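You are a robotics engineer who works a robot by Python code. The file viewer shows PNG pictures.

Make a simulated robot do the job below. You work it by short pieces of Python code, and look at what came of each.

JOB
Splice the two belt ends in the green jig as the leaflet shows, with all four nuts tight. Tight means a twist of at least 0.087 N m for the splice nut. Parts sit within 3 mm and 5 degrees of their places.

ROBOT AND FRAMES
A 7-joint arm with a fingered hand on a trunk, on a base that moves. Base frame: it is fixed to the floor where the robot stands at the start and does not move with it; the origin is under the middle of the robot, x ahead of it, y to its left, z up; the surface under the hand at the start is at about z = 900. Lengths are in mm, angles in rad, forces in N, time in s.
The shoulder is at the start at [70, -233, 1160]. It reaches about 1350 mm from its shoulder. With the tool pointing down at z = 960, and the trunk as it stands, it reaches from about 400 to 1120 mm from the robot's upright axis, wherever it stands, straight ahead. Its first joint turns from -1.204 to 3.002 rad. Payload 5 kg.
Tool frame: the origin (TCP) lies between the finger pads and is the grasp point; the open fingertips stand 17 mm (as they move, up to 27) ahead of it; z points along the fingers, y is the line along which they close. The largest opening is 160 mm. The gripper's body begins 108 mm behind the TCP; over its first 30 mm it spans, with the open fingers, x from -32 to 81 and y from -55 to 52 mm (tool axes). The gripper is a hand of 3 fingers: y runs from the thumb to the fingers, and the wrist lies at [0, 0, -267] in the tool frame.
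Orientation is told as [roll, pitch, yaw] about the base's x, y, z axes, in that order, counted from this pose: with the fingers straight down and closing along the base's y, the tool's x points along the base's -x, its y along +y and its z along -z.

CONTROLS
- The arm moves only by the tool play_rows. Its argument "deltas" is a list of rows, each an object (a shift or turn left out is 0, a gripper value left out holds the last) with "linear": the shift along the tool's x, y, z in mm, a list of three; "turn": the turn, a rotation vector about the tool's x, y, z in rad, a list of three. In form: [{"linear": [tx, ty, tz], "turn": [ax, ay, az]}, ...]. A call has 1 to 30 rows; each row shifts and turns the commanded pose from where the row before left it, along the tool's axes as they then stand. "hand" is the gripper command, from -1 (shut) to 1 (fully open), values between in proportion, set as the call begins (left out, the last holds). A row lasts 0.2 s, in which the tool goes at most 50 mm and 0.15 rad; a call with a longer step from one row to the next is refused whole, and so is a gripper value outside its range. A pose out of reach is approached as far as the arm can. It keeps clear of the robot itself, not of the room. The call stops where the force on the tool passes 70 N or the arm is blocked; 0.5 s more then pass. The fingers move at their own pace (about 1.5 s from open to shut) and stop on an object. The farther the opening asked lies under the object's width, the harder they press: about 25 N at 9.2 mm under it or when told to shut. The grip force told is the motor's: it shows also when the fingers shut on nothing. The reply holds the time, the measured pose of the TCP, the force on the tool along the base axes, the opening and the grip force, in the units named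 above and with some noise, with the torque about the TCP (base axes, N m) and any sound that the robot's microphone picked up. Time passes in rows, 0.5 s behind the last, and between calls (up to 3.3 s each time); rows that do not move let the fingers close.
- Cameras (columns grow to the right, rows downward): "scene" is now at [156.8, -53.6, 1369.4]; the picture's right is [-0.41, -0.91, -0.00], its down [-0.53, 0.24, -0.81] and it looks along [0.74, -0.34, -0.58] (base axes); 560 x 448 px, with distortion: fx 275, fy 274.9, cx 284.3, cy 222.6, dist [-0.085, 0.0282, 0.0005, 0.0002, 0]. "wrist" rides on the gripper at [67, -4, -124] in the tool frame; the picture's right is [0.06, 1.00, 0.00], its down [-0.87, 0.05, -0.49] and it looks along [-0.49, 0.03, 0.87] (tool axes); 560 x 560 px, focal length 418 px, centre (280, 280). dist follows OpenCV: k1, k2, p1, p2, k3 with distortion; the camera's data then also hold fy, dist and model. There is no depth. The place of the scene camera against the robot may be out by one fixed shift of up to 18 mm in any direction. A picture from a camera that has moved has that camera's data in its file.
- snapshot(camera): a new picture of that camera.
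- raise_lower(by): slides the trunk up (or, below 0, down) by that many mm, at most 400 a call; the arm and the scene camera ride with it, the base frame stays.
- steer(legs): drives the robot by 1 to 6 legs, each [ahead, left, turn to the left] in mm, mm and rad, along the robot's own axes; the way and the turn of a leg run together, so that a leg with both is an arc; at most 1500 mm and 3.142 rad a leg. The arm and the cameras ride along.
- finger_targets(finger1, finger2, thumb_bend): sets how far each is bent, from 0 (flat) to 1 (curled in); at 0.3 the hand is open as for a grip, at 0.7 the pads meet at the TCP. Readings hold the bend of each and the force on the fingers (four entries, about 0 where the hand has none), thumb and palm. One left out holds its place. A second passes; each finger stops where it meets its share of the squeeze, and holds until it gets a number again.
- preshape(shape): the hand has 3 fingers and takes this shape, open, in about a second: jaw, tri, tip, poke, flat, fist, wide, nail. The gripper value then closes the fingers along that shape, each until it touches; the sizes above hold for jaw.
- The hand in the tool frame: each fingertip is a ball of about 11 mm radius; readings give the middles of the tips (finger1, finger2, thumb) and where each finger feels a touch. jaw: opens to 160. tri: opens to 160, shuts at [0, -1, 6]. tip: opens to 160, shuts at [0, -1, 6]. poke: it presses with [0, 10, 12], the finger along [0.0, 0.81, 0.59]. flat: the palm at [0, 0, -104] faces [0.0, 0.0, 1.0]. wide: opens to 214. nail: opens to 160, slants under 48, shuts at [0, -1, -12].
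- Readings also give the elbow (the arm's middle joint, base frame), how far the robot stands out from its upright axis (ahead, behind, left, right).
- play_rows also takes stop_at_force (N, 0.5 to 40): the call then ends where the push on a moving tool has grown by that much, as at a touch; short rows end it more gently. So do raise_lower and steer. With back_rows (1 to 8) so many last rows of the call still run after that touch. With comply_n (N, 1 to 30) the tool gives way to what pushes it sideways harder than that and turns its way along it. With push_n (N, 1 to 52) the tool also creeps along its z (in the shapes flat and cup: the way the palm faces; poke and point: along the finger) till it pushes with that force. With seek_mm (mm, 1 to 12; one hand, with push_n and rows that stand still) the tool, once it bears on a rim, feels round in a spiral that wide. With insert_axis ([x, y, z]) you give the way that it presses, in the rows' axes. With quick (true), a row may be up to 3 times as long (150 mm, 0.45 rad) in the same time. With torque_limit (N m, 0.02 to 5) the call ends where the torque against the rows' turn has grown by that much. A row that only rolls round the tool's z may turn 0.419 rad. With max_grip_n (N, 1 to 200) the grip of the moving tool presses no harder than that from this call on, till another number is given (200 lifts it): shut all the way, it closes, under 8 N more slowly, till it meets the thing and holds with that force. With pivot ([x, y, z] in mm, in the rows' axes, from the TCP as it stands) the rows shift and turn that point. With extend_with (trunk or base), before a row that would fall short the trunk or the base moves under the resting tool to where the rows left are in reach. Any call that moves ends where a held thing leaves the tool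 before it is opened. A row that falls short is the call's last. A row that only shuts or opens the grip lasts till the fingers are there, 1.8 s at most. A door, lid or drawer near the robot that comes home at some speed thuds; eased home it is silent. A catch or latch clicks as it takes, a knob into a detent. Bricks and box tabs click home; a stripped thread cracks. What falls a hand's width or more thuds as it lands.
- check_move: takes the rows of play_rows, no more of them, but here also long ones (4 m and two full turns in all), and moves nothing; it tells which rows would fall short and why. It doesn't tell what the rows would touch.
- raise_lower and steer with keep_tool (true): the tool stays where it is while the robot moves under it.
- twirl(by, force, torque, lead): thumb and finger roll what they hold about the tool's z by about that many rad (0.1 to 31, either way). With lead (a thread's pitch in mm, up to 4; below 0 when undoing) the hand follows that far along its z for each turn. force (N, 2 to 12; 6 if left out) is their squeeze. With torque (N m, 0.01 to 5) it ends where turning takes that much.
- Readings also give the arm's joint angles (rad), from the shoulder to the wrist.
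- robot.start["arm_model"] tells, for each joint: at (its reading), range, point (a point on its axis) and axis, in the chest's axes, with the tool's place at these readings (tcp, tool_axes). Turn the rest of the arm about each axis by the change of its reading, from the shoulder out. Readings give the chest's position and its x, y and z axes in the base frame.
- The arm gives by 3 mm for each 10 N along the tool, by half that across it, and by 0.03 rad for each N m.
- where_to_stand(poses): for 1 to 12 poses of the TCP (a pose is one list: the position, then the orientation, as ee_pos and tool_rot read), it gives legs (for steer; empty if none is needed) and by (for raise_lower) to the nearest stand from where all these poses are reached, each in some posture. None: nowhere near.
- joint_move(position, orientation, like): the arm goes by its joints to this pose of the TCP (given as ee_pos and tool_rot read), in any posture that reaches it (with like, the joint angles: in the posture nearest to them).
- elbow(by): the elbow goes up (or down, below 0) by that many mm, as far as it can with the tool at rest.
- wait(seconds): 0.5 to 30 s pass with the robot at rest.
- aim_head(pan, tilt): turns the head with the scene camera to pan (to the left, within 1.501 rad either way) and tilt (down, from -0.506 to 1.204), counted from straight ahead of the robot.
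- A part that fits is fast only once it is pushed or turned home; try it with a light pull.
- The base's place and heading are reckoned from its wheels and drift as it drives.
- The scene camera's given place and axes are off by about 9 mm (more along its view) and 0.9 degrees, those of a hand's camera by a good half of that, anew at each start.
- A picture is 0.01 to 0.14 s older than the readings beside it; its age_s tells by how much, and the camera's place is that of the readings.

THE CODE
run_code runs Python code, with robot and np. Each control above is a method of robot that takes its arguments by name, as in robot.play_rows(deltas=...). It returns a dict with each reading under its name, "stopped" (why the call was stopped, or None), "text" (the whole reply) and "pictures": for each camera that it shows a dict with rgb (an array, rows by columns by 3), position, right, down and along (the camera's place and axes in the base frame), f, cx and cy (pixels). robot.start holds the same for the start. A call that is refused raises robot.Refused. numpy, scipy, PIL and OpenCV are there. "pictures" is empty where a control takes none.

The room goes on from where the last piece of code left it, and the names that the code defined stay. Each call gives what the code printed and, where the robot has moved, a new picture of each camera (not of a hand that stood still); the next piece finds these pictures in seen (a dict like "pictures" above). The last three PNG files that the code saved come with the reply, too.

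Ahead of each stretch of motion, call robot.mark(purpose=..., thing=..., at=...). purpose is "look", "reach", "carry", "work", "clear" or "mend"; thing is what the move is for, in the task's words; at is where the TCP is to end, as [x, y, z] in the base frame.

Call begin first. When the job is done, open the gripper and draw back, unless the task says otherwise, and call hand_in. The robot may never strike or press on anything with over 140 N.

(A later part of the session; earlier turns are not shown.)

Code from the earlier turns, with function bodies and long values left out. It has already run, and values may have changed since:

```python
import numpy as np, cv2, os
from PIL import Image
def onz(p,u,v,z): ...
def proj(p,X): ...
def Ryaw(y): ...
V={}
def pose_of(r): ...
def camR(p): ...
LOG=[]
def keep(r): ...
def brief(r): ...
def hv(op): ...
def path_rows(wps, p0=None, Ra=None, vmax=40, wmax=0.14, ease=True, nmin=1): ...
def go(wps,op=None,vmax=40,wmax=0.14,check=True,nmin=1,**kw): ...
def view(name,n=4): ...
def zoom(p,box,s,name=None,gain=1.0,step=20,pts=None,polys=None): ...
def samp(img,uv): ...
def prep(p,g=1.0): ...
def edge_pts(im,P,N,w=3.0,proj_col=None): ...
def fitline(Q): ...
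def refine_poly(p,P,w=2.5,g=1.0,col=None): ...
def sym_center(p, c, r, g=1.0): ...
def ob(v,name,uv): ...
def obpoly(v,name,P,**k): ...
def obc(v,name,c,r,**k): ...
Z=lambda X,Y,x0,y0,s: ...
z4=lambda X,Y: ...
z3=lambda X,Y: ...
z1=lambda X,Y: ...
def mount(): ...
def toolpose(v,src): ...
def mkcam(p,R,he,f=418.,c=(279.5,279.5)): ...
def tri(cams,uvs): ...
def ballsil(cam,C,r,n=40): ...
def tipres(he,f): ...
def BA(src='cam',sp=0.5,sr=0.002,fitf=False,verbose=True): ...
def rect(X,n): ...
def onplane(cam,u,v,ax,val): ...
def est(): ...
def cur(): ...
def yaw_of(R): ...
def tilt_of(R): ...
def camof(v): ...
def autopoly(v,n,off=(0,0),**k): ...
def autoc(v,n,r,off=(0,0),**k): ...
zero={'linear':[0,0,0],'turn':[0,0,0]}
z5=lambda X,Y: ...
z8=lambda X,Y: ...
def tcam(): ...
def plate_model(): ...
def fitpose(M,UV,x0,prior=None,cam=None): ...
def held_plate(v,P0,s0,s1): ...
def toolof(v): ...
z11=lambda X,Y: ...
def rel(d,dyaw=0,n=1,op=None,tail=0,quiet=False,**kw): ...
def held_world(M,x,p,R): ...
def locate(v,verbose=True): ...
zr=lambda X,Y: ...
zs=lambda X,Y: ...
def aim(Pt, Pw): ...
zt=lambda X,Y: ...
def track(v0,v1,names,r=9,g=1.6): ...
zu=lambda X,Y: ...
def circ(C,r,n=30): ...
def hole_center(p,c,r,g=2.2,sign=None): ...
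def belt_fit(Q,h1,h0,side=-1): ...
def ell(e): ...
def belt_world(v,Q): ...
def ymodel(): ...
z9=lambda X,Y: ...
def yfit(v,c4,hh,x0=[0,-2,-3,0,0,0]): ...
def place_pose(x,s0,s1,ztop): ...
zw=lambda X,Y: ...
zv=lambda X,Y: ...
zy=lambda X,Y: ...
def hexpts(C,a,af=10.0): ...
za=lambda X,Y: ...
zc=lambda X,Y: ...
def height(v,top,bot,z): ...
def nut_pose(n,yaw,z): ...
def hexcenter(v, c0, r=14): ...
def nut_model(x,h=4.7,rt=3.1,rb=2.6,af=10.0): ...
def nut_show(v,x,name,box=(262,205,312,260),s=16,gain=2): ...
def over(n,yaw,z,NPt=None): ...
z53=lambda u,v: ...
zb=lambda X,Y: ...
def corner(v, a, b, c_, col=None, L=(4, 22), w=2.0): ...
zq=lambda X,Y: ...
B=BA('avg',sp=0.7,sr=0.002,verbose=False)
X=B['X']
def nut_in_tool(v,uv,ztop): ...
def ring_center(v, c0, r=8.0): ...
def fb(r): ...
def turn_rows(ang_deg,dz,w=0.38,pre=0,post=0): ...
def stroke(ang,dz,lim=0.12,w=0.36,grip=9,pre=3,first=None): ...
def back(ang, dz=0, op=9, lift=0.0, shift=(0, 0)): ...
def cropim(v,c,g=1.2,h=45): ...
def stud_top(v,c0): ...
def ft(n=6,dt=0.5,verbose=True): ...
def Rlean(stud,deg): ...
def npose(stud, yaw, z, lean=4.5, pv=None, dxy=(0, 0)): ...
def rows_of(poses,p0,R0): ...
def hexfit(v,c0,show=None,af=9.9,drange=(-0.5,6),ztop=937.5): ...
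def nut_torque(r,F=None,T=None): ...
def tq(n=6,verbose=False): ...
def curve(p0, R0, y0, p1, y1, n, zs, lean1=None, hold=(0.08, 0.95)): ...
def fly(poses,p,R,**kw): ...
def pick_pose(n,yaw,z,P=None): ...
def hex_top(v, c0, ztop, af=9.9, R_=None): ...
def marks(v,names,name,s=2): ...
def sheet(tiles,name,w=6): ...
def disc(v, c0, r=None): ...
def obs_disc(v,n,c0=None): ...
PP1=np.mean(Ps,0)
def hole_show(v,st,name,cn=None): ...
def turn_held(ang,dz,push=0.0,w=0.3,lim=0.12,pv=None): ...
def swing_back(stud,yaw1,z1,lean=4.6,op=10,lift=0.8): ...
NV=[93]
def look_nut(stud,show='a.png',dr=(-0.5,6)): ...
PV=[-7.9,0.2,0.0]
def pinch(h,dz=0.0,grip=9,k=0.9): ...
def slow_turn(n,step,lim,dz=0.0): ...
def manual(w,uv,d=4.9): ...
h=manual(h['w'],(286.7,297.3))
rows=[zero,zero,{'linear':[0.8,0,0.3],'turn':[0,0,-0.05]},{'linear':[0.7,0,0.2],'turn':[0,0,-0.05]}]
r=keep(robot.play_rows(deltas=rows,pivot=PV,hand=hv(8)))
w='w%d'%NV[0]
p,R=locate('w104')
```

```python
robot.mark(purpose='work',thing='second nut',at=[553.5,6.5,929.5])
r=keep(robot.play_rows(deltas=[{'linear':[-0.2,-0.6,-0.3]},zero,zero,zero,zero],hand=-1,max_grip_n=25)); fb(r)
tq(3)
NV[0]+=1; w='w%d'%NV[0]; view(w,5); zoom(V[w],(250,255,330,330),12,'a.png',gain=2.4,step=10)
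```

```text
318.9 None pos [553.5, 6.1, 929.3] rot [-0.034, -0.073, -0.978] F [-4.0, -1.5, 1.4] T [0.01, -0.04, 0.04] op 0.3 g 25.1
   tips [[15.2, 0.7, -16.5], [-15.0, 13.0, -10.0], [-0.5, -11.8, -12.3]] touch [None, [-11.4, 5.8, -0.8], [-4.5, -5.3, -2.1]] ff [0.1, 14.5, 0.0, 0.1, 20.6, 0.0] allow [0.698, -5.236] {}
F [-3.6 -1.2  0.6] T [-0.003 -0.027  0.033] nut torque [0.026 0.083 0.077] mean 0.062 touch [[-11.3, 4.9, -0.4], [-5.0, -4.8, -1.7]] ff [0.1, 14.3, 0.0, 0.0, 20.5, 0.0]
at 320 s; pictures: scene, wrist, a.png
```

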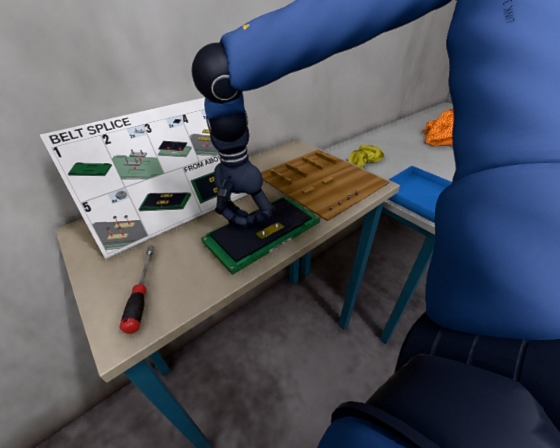

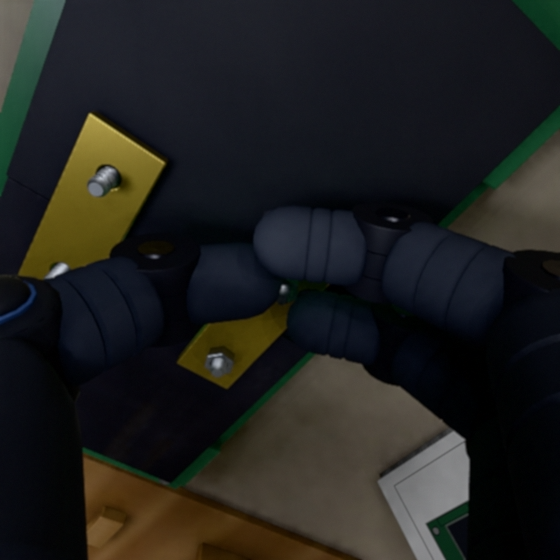

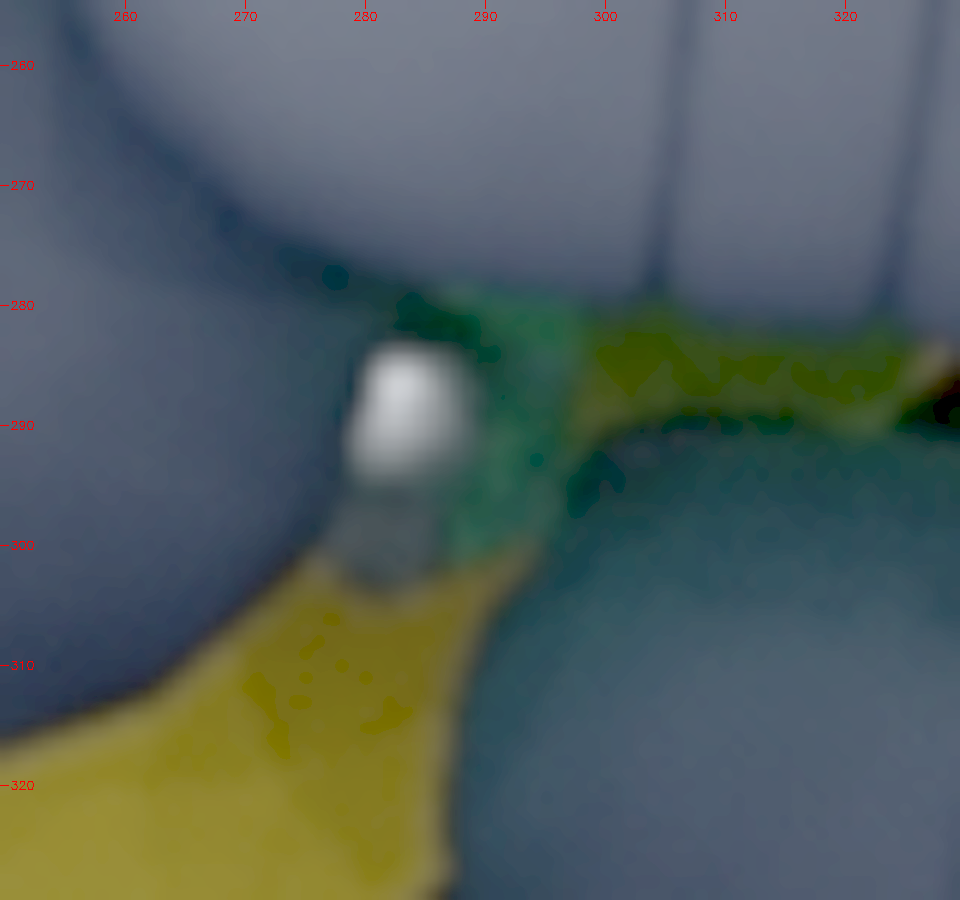

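```python
def tight_step(a,lim=0.2,py=4.0):
    n=int(np.ceil(a/0.06))
    r=keep(robot.play_rows(deltas=[{'turn':[0,0,a/n]} for _ in range(n)],pivot=[PV[0],py,0],torque_limit=lim)); fb(r); print('nut torque',round(nut_torque(r),3)); return r
tight_step(0.12); tq(4)
NV[0]+=1; w='w%d'%NV[0]; view(w,5); zoom(V[w],(250,255,330,330),12,'a.png',gain=2.4,step=10)
```

```text
321.0 None pos [554.0, 6.6, 929.5] rot [-0.034, -0.079, -1.088] F [-2.8, -4.4, 2.8] T [0.02, -0.02, 0.11] op 0.3 g 25.3
   tips [[15.2, 0.7, -16.5], [-15.0, 13.0, -10.0], [-0.5, -11.8, -12.3]] touch [None, [-10.7, 5.7, -1.6], [-5.1, -4.9, -1.5]] ff [0.0, 16.0, 0.0, 0.0, 22.7, 0.0] allow [0.698, -5.236] {}
nut torque 0.146
F [-2.2 -5.8  2.3] T [-0.025  0.005  0.042] nut torque [0.144 0.087 0.029 0.058] mean 0.08 touch [[-10.7, 5.9, -0.7], [-4.1, -5.4, -1.8]] ff [0.0, 15.3, 0.2, 0.0, 22.7, 0.0]
at 323 s; pictures: scene, wrist, a.png
```

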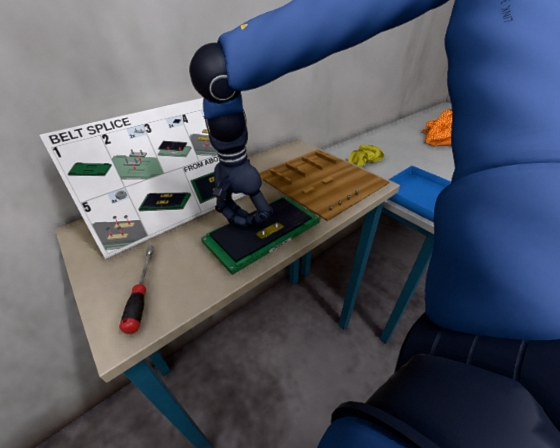

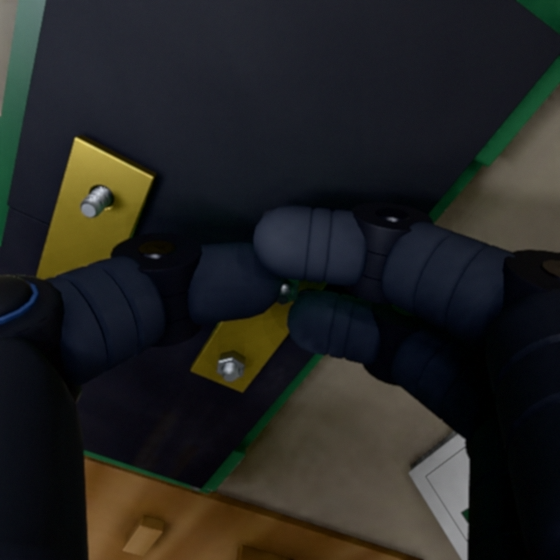

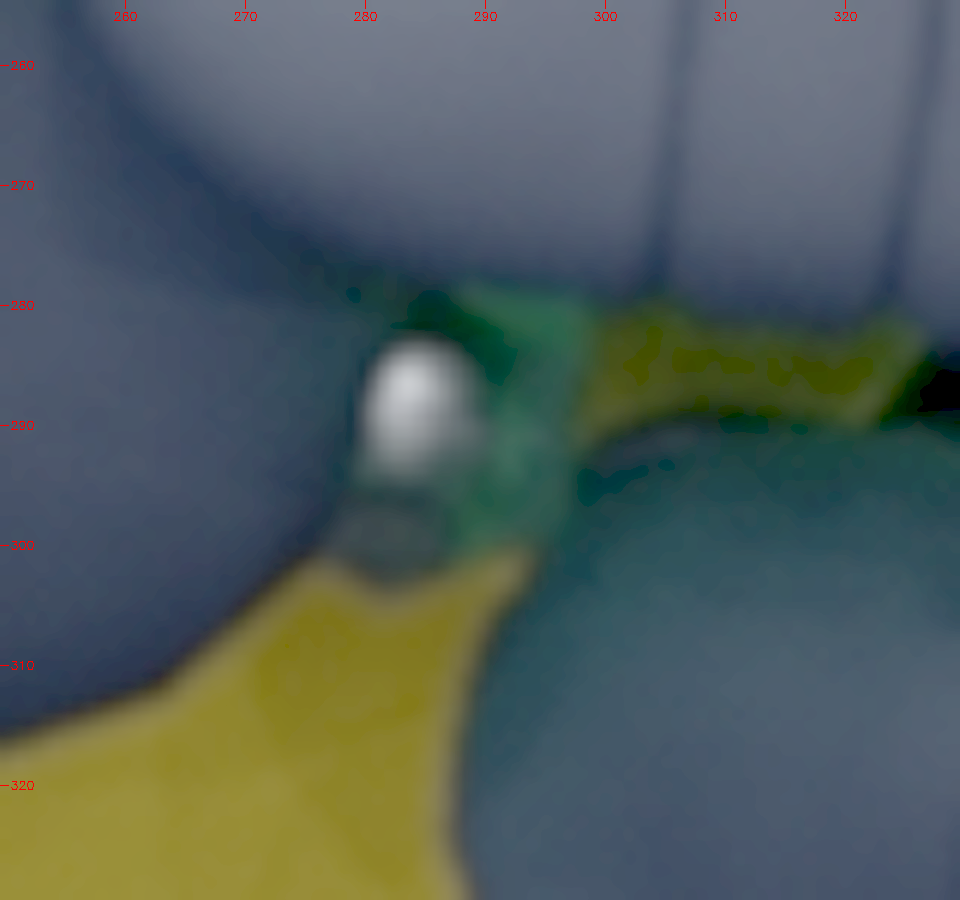

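```python
keys=set()
for l in LOG: keys|=set(l.keys())
print(keys)
print([ (l['time'],[ln for ln in l['text'].split('\n') if any(s in ln.lower() for s in('sound','crack','click','thud','heard'))]) for l in LOG if any(s in l['text'].lower() for s in('sound','crack','click','thud','heard'))])
tight_step(0.06); tq(3)
NV[0]+=1; w='w%d'%NV[0]; view(w,5); zoom(V[w],(250,255,330,330),12,'a.png',gain=2.4,step=10)
```

```text
{'opening', 'chest position', 'gripper_force', 'stopped in row 4', 'finger forces', 'stands out', 'head pan, tilt', 'elbow', 'robot x, y, heading', 'ee_pos', 'stopped in row 10', 'stopped in row 5', 'stopped in row 11', 'fingertips', 'tool_rot', 'force', 'bend', 'stopped in row 7', 'trunk travel left (down, up)', 'joint angles', 'text', 'chest axes', "joints allow a turn about the tool's z of", 'stopped in row 6', 'time', 'shape', 'touch', 'mean force', 'stopped in row 13', 'stopped', 'ft_torque'}
[]
323.5 None pos [552.9, 7.0, 929.2] rot [-0.027, -0.075, -1.149] F [-2.1, -6.2, 2.3] T [0.0, -0.01, 0.1] op 0.3 g 24.9
   tips [[15.2, 0.7, -16.5], [-15.0, 13.0, -10.0], [-0.5, -11.8, -12.3]] touch [None, [-11.1, 5.7, 0.6], [-3.9, -4.9, -2.1]] ff [0.0, 16.0, 0.1, 0.1, 23.1, 0.0] allow [0.524, -5.411] {}
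nut torque 0.136
F [-1.7 -7.2  1.8] T [-0.007  0.017  0.073] nut torque [0.123 0.091 0.114] mean 0.11 touch [[-11.3, 6.2, 0.3], [-4.0, -5.0, -2.3]] ff [0.1, 15.5, 0.0, 0.0, 22.9, 0.0]
at 325 s; pictures: scene, wrist, a.png
```

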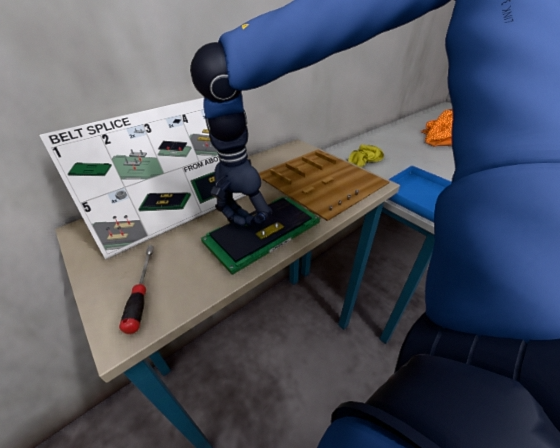

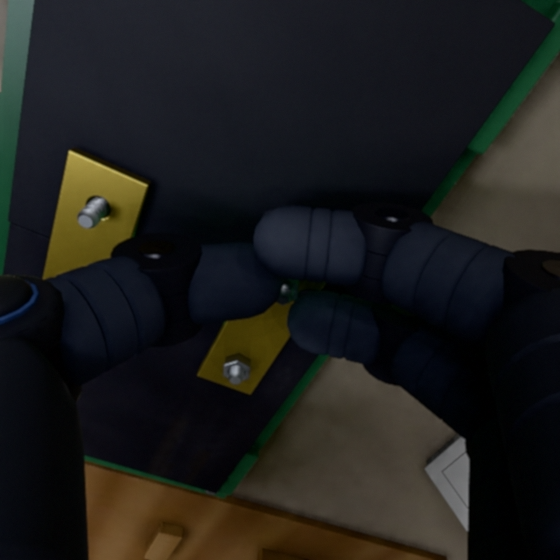

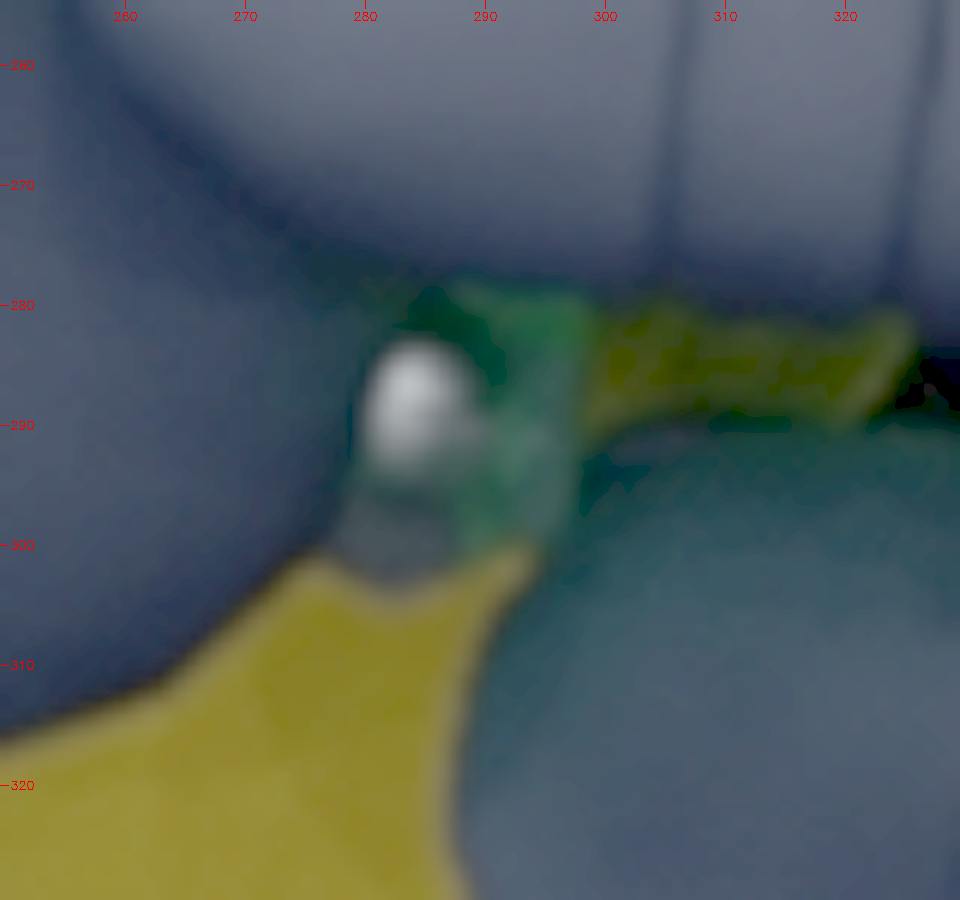

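```python
tight_step(0.18,py=2.0); tq(3)
w0=w; NV[0]+=1; w='w%d'%NV[0]; view(w,5)
Image.fromarray(np.hstack([zoom(V[q],(265,272,310,315),16,None,gain=2.6,step=10) for q in(w0,w)])).save('a.png')
```

```text
326.1 None pos [559.0, 12.0, 929.1] rot [-0.012, -0.074, -1.33] F [9.2, 5.0, -1.0] T [0.02, 0.03, 0.14] op 0.3 g 25.2
   tips [[15.1, 3.0, -15.5], [-15.8, 7.9, -12.2], [-0.4, -5.9, -15.1]] touch [None, [-13.9, 0.8, -3.5], None] ff [0.1, 11.4, 0.0, 0.0, 0.2, 0.0] allow [0.349, -5.585] {}
nut torque 0.06
numpy/_core/fromnumeric.py:3860: RuntimeWarning: Mean of empty slice.
  return _methods._mean(a, axis=axis, dtype=dtype,
numpy/_core/_methods.py:144: RuntimeWarning: invalid value encountered in scalar divide
  ret = ret.dtype.type(ret / rcount)
F [9.8 6.4 0.1] T [-0.037  0.02   0.173] nut torque [0.093 0.081 0.082] mean 0.085 touch [[-13.8, 1.0, -2.3], nan] ff [0.0, 13.1, 0.1, 0.0, 0.1, 0.0]
at 328 s; pictures: scene, wrist, a.png
```

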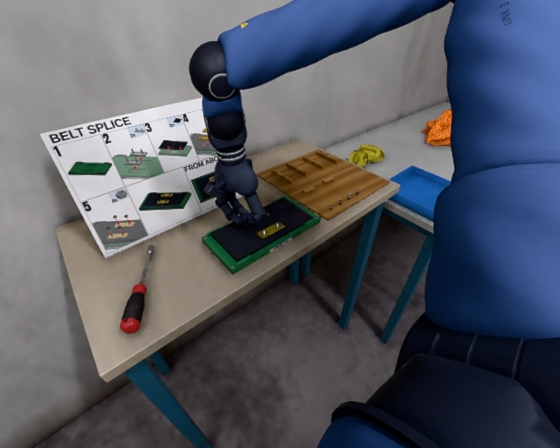

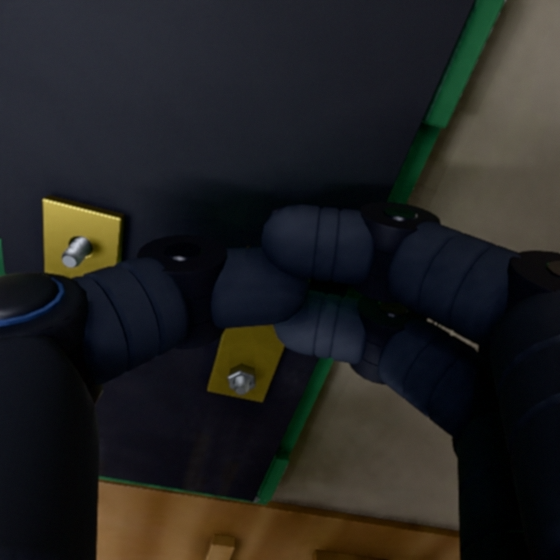

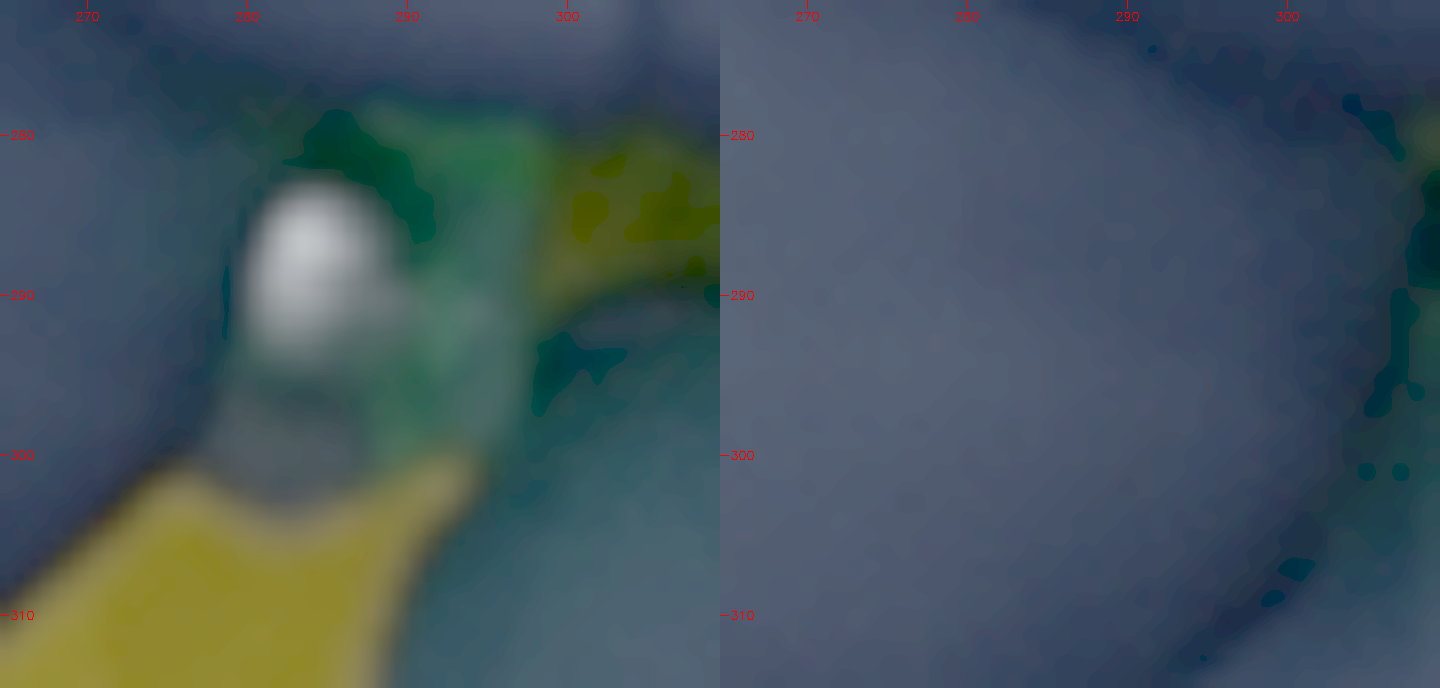

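```python
p,R=est()
robot.mark(purpose='clear',thing='second nut',at=[555,7,941])
r=keep(robot.play_rows(deltas=[zero,zero,zero,{'linear':[0,0,-4]},{'linear':[0,0,-8]}],hand=hv(12))); fb(r)
NV[0]+=1; w='w%d'%NV[0]; view(w,8); print(w,est()[0],yaw_of(est()[1]))
zoom(V[w],(180,210,340,410),6,'a.png',gain=1.8,step=10)
zoom(V[w],(0,0,560,560),2,'b.png',gain=1.5,step=40)
```

```text
332.6 None pos [554.9, 10.5, 940.5] rot [-0.013, -0.081, -1.332] F [0.3, -0.9, -0.8] T [0.01, -0.01, -0.05] op 11.5 g 0.1
   tips [[14.5, 16.9, -11.0], [-15.2, 16.9, -11.8], [0.2, -17.9, -13.3]] touch None ff [0.1, 0.1, 0.0, 0.1, 0.0, 0.0] allow [0.349, -5.585] {}
w109 [554.83720808  10.07452157 940.86236677] -76.39154640964286
at 333 s; pictures: scene, wrist, a.png, b.png
```

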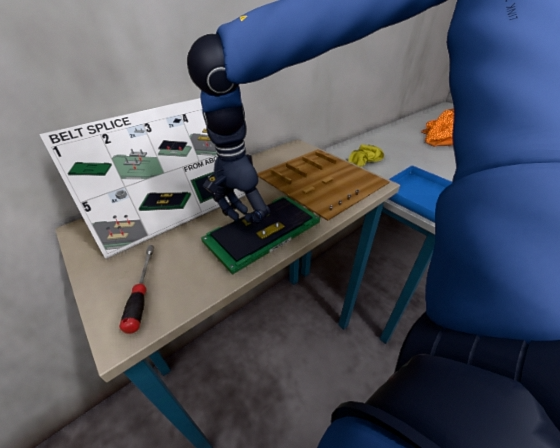

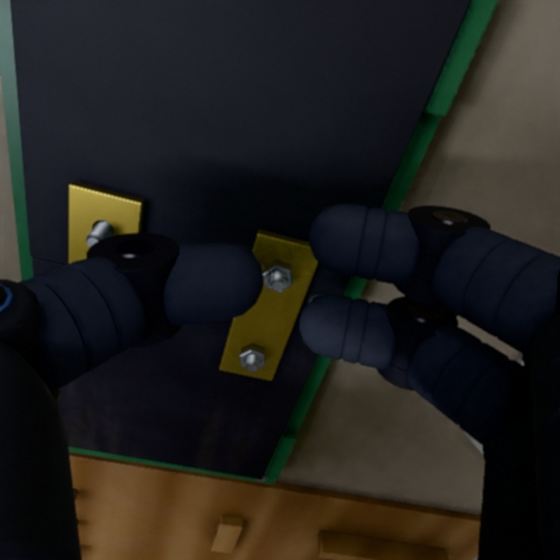

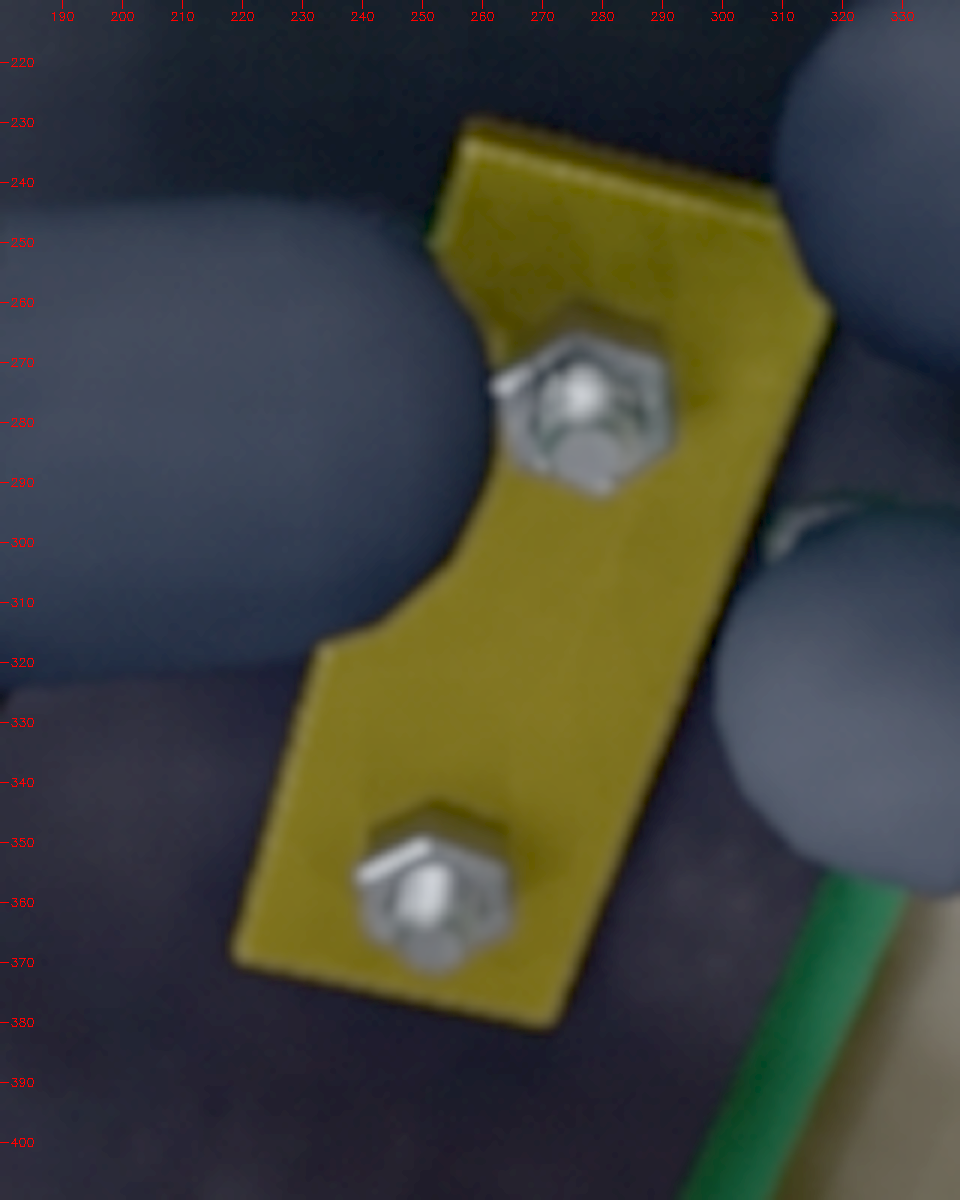

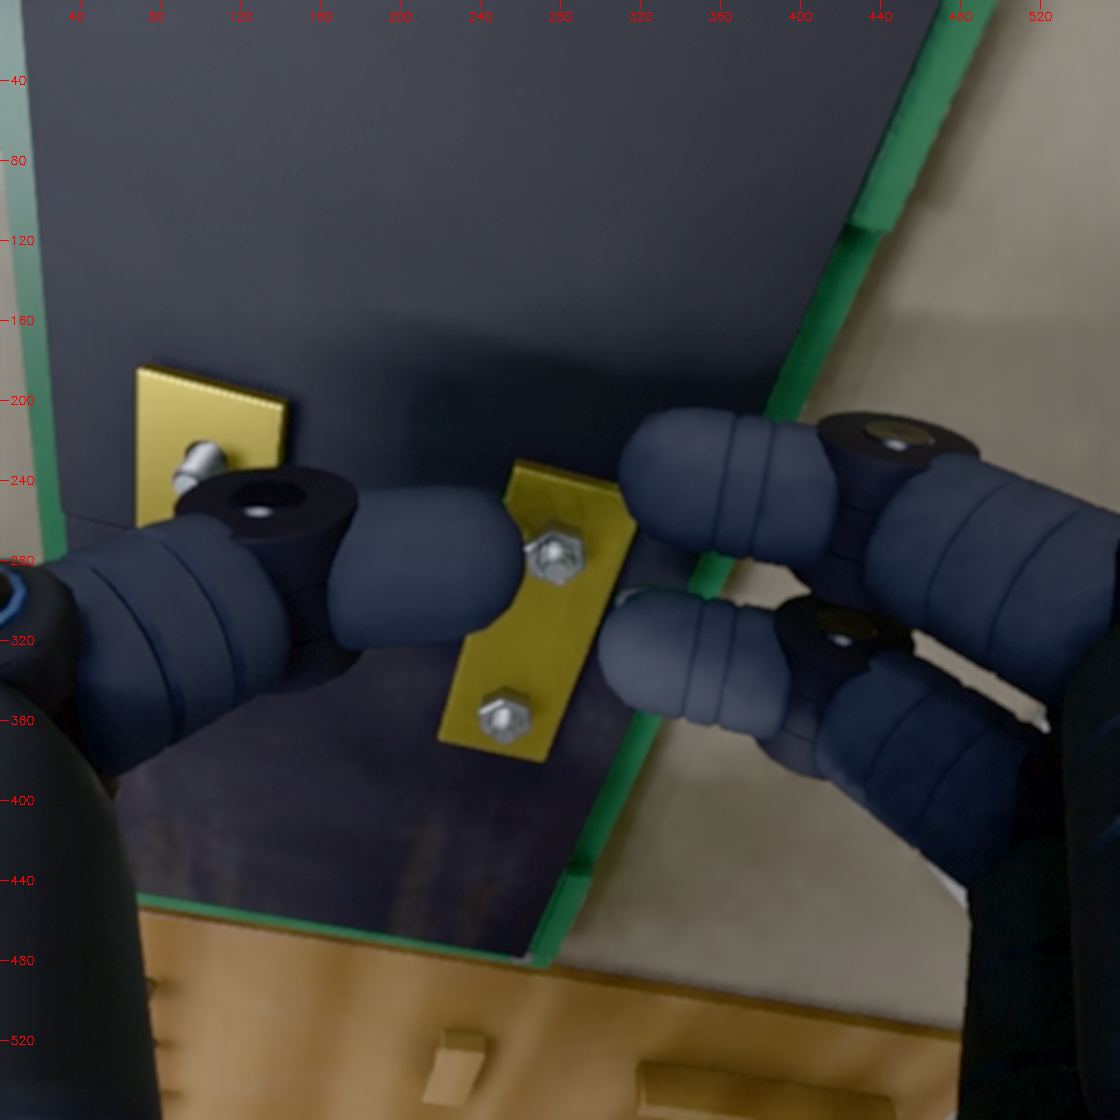

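```python
def to_nut(n,thing):
    p,R=est(); t,Rt=pick_pose(n,108,925)
    robot.mark(purpose='reach',thing=thing,at=pick_pose(n,108,916.0)[0].round(1).tolist())
    y0=yaw_of(R)
    poses=curve(p,R,y0,t,108,18,([0,0.15,0.3,0.65,0.85,1],[p[2],954,958,955,942,925]),hold=(0.02,0.9))
    fly(poses,p,R)
    NV[0]+=1; w='w%d'%NV[0]; view(w,6); u=proj(camof(w),np.array([X[n]]))[0]
    c,P,a=hex_top(w,u,919.7); zoom(V[w],(230,230,350,350),8,'b.png',gain=1.8,step=10,pts=[c]); return P
P3=to_nut('n3','third nut')
```

```text
w,v 0.26 26.6
336.7 None pos [484.7, -313.5, 927.0] rot [-0.003, -0.006, 1.881] F [0.5, -0.3, 0.2] T [0.01, 0.02, -0.02] op 11.5 g 0.1
   tips [[14.5, 16.9, -11.0], [-15.2, 16.9, -11.8], [0.2, -17.9, -13.3]] touch None ff [0.1, 0.0, 0.0, 0.0, 0.0, 0.0] allow [4.363, -1.745] {}
w110 px [280.2 273.4] P [ 483.35 -305.35  919.7 ] in tool [-7.47 -0.24  7.17] flat 2.3 delta 15.4
at 337 s; pictures: scene, wrist, b.png
```

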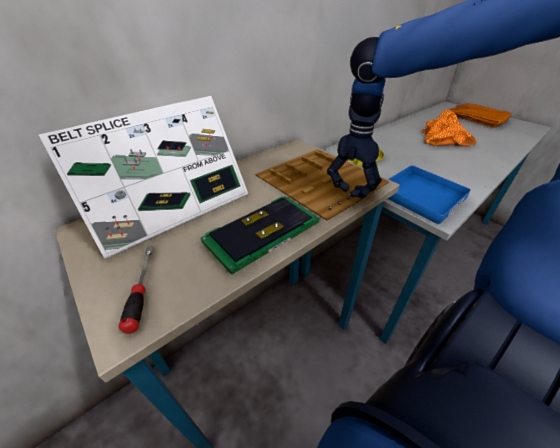

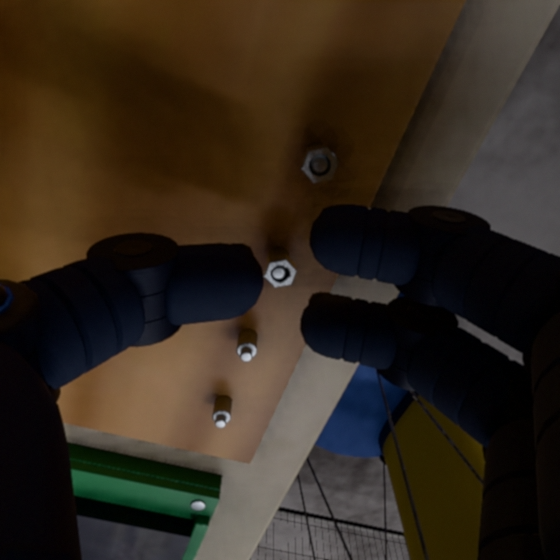

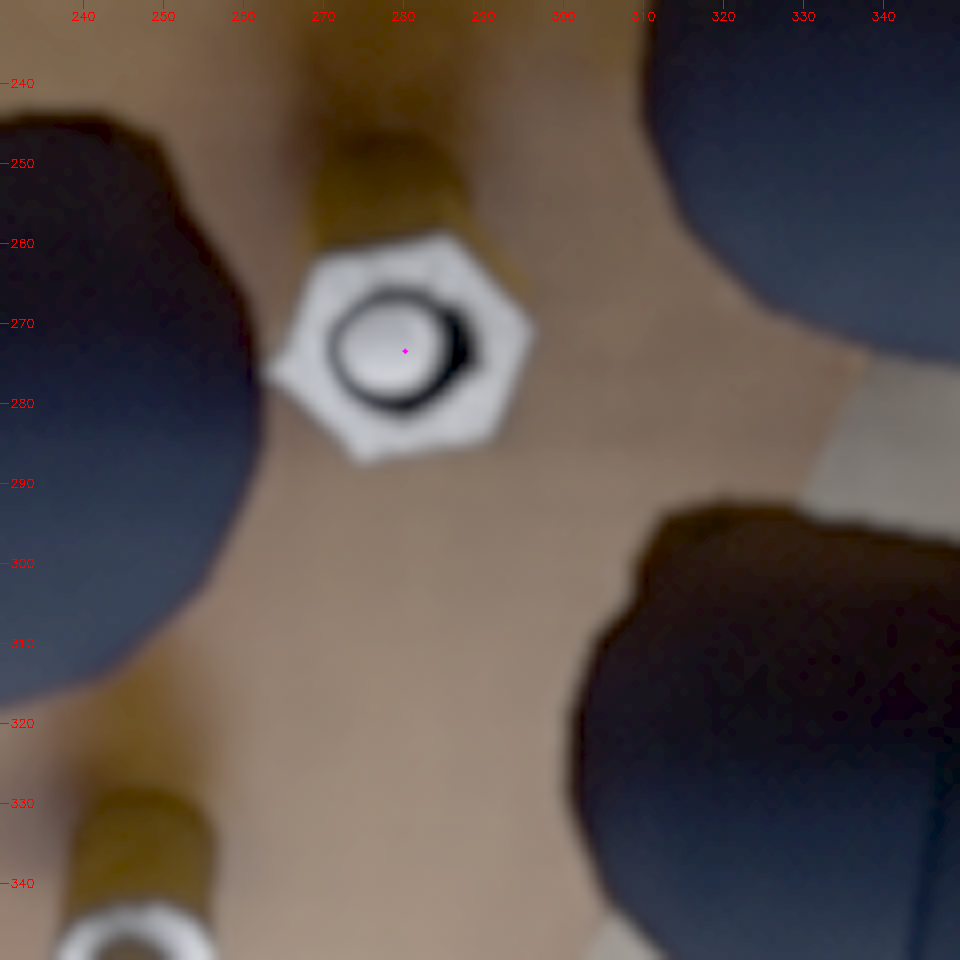

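```python
def down_to_nut(P):
    p,R=est(); Rt=Ryaw(np.radians(108)); t=P-Rt@np.array([-7.9,0.3,0]); t[2]=916.2
    poses=[(p+(t-p)*np.array([min(1,s*1.5),min(1,s*1.5),s]),Rt) for s in (0.3,0.62,0.87,1.0)]
    fly(poses,p,R,stop_at_force=4)
    NV[0]+=1; w='w%d'%NV[0]; view(w,5); u=proj(camof(w),np.array([P]))[0]
    c,P_,a=hex_top(w,u,919.7); zoom(V[w],(230,230,350,350),8,'b.png',gain=1.8,step=10,pts=[c])
    p,R=est(); return R.T@(P_-p)
nt=down_to_nut(P3)
```

```text
w,v 0.01 3.4
337.8 None pos [484.2, -313.9, 914.6] rot [0.001, 0.005, 1.886] F [-0.7, 0.1, -0.3] T [0.01, 0.02, -0.02] op 11.5 g 0.0
   tips [[14.5, 16.9, -11.0], [-15.2, 16.9, -11.8], [0.2, -17.9, -13.3]] touch None ff [0.0, 0.0, 0.0, 0.1, 0.1, 0.0] allow [4.363, -1.745] {}
w111 px [280.4 290. ] P [ 482.75 -306.17  919.7 ] in tool [-7.21 -0.23 -4.79] flat 2.1 delta 15.9
at 338 s; pictures: scene, wrist, b.png
```

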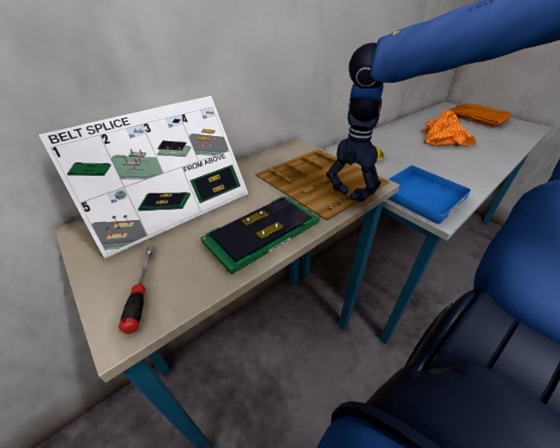

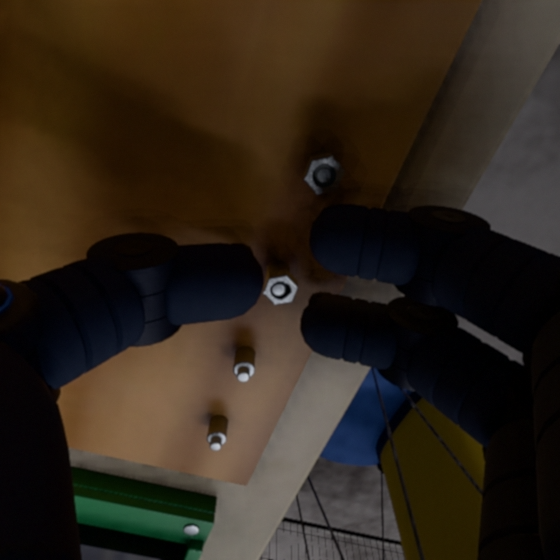

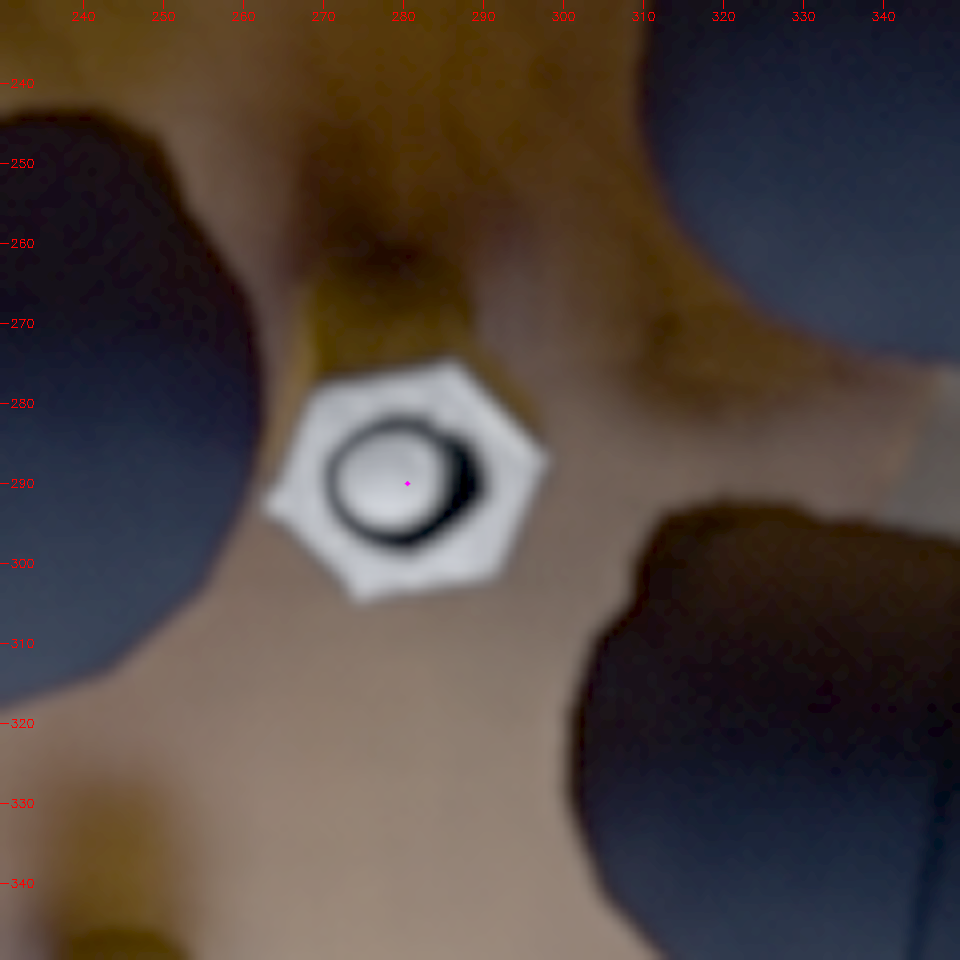

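```python
def take(nt,thing,stud):
    e=nt-np.array([-7.85,0.6,-4.1])
    r=keep(robot.play_rows(deltas=[{'linear':e.tolist()},zero,zero,zero],hand=-1,max_grip_n=9)); fb(r)
    t=r.get('touch'); ok=t is not None and t[1] is not None and t[2] is not None and -11<t[1][0]<-7 and -9<t[2][0]<-4.5 and t[1][1]-t[2][1]>7
    NV[0]+=1; w0='w%d'%NV[0]; view(w0,5)
    if ok:
        robot.mark(purpose='carry',thing=thing,at=npose(stud,225,933,lean=0)[0].round(1).tolist())
        r=keep(robot.play_rows(deltas=[{'linear':[0,0.1,-1.5]},{'linear':[0,0,-2.5]},{'linear':[0,0,-3]},{'linear':[0,0,-5]}])); fb(r)
    NV[0]+=1; w='w%d'%NV[0]; view(w,8)
    Image.fromarray(np.hstack([zoom(V[q],(255,260,315,320),13,None,gain=1.8,step=10) for q in(w0,w)])).save('a.png'); print(ok,w)
take(nt,'third nut','tQ0')
```

```text
339.1 None pos [486.6, -313.6, 915.9] rot [0.0, 0.006, 1.888] F [1.1, 0.7, 1.6] T [0.04, 0.05, -0.01] op 0.0 g 9.1
   tips [[15.3, 5.6, -13.7], [-14.7, 13.1, -10.9], [-0.5, -12.4, -13.2]] touch [None, [-9.1, 6.2, -1.3], [-6.4, -3.8, -2.2]] ff [0.0, 5.8, 0.1, 0.0, 7.0, 0.0] allow [4.363, -1.745] {}
340.5 None pos [487.3, -314.1, 928.2] rot [0.002, 0.006, 1.888] F [-0.1, 0.1, -0.3] T [0.03, 0.0, 0.0] op 0.0 g 9.5
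   tips [[15.3, 5.6, -13.7], [-14.7, 13.1, -10.9], [-0.5, -12.4, -13.2]] touch [None, [-8.8, 5.9, -0.9], [-7.8, -3.7, -1.2]] ff [0.1, 5.8, 0.1, 0.1, 5.8, 0.0] allow [4.363, -1.745] {}
True w113
at 341 s; pictures: scene, wrist, a.png
```

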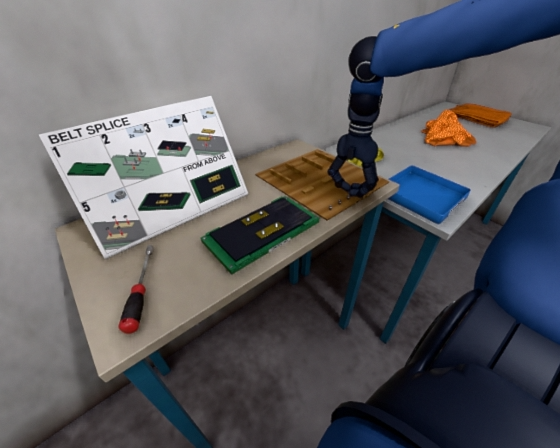

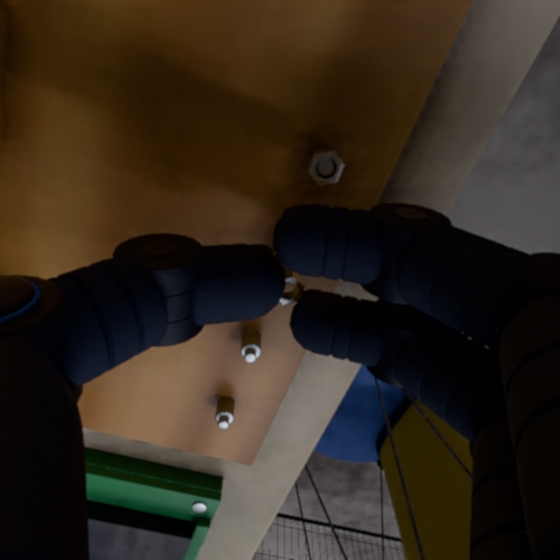

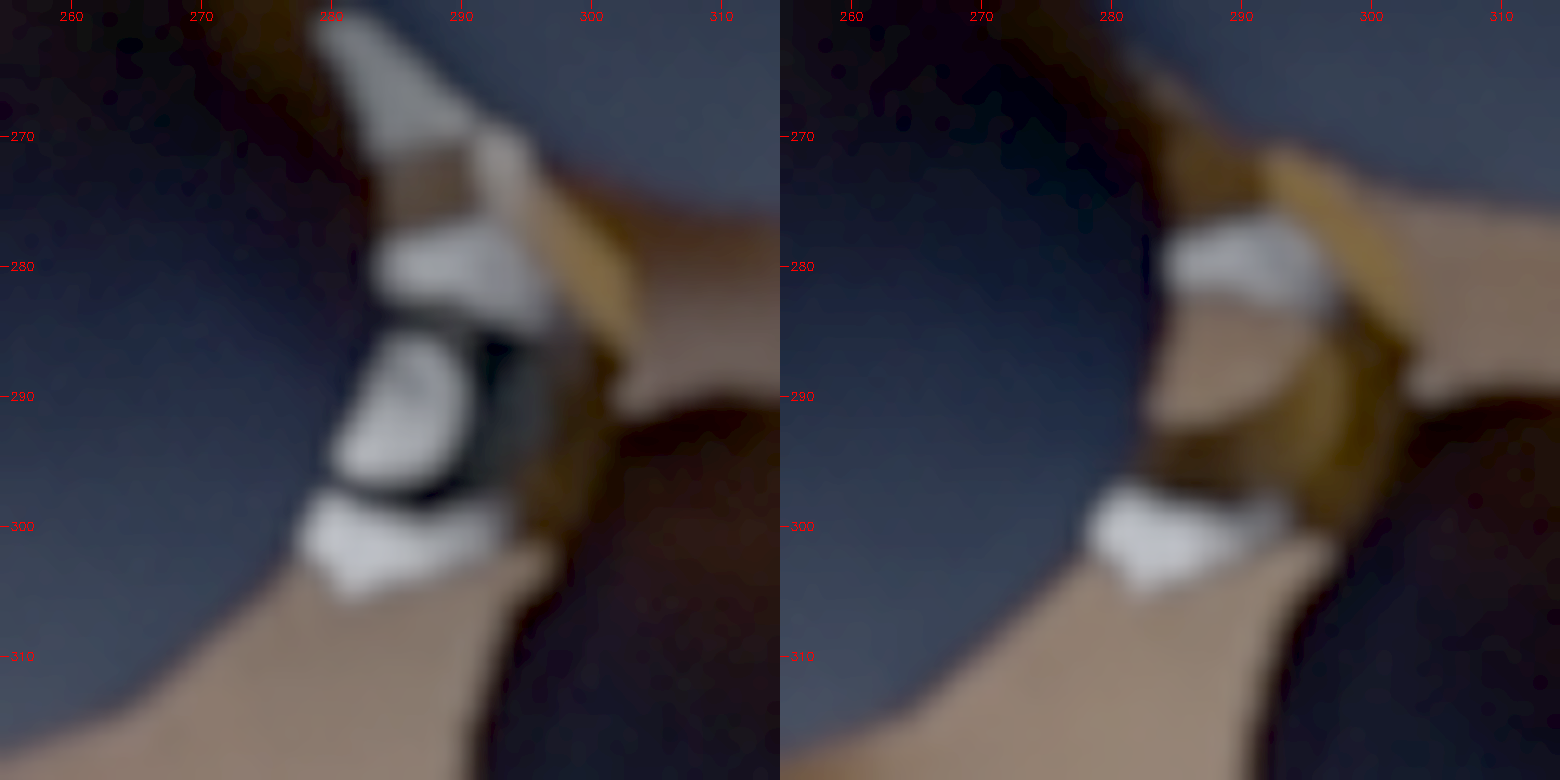

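```python
def carry(stud,cn,yaw=226):
    p,R=est(); t,Rt=npose(stud,yaw,941,lean=0,pv=[cn[0],cn[1],0])
    poses=curve(p,R,yaw_of(R),t,yaw,17,([0,0.12,0.3,0.7,0.88,1],[p[2],940,954,955,948,941]),hold=(0.03,0.92))
    fly(poses,p,R)
    NV[0]+=1; w='w%d'%NV[0]; v=view(w,8); c=camof(w)
    names=[n for n in B['X'] if n[0] in 'UWtj']
    zoom(v,(0,0,560,560),2,'a.png',gain=1.5,step=40,pts=proj(c,np.array([B['X'][n] for n in names])))
    zoom(v,(255,260,315,320),13,'b.png',gain=1.8,step=5,pts=proj(c,np.array([X[stud]]))); print(w)
cn=onplane(tcam(),287.0,290.0,2,-4.0); print(cn)
carry('tQ0',cn)
```

```text
[-7.56389943  1.96981175 -4.        ]
w,v 0.17 23.1
344.9 None pos [499.8, -39.5, 941.6] rot [-0.003, 0.002, -2.339] F [-0.1, -0.4, -0.1] T [0.01, -0.01, -0.03] op 0.0 g 8.8
   tips [[15.0, 4.7, -15.1], [-14.7, 13.1, -10.9], [-0.4, -12.4, -12.3]] touch [None, [-8.5, 5.4, -0.8], [-6.9, -4.4, -1.1]] ff [0.0, 6.8, 0.1, 0.0, 6.7, 0.1] allow [5.76, -0.175] {}
w114
at 345 s; pictures: scene, wrist, a.png, b.png
```

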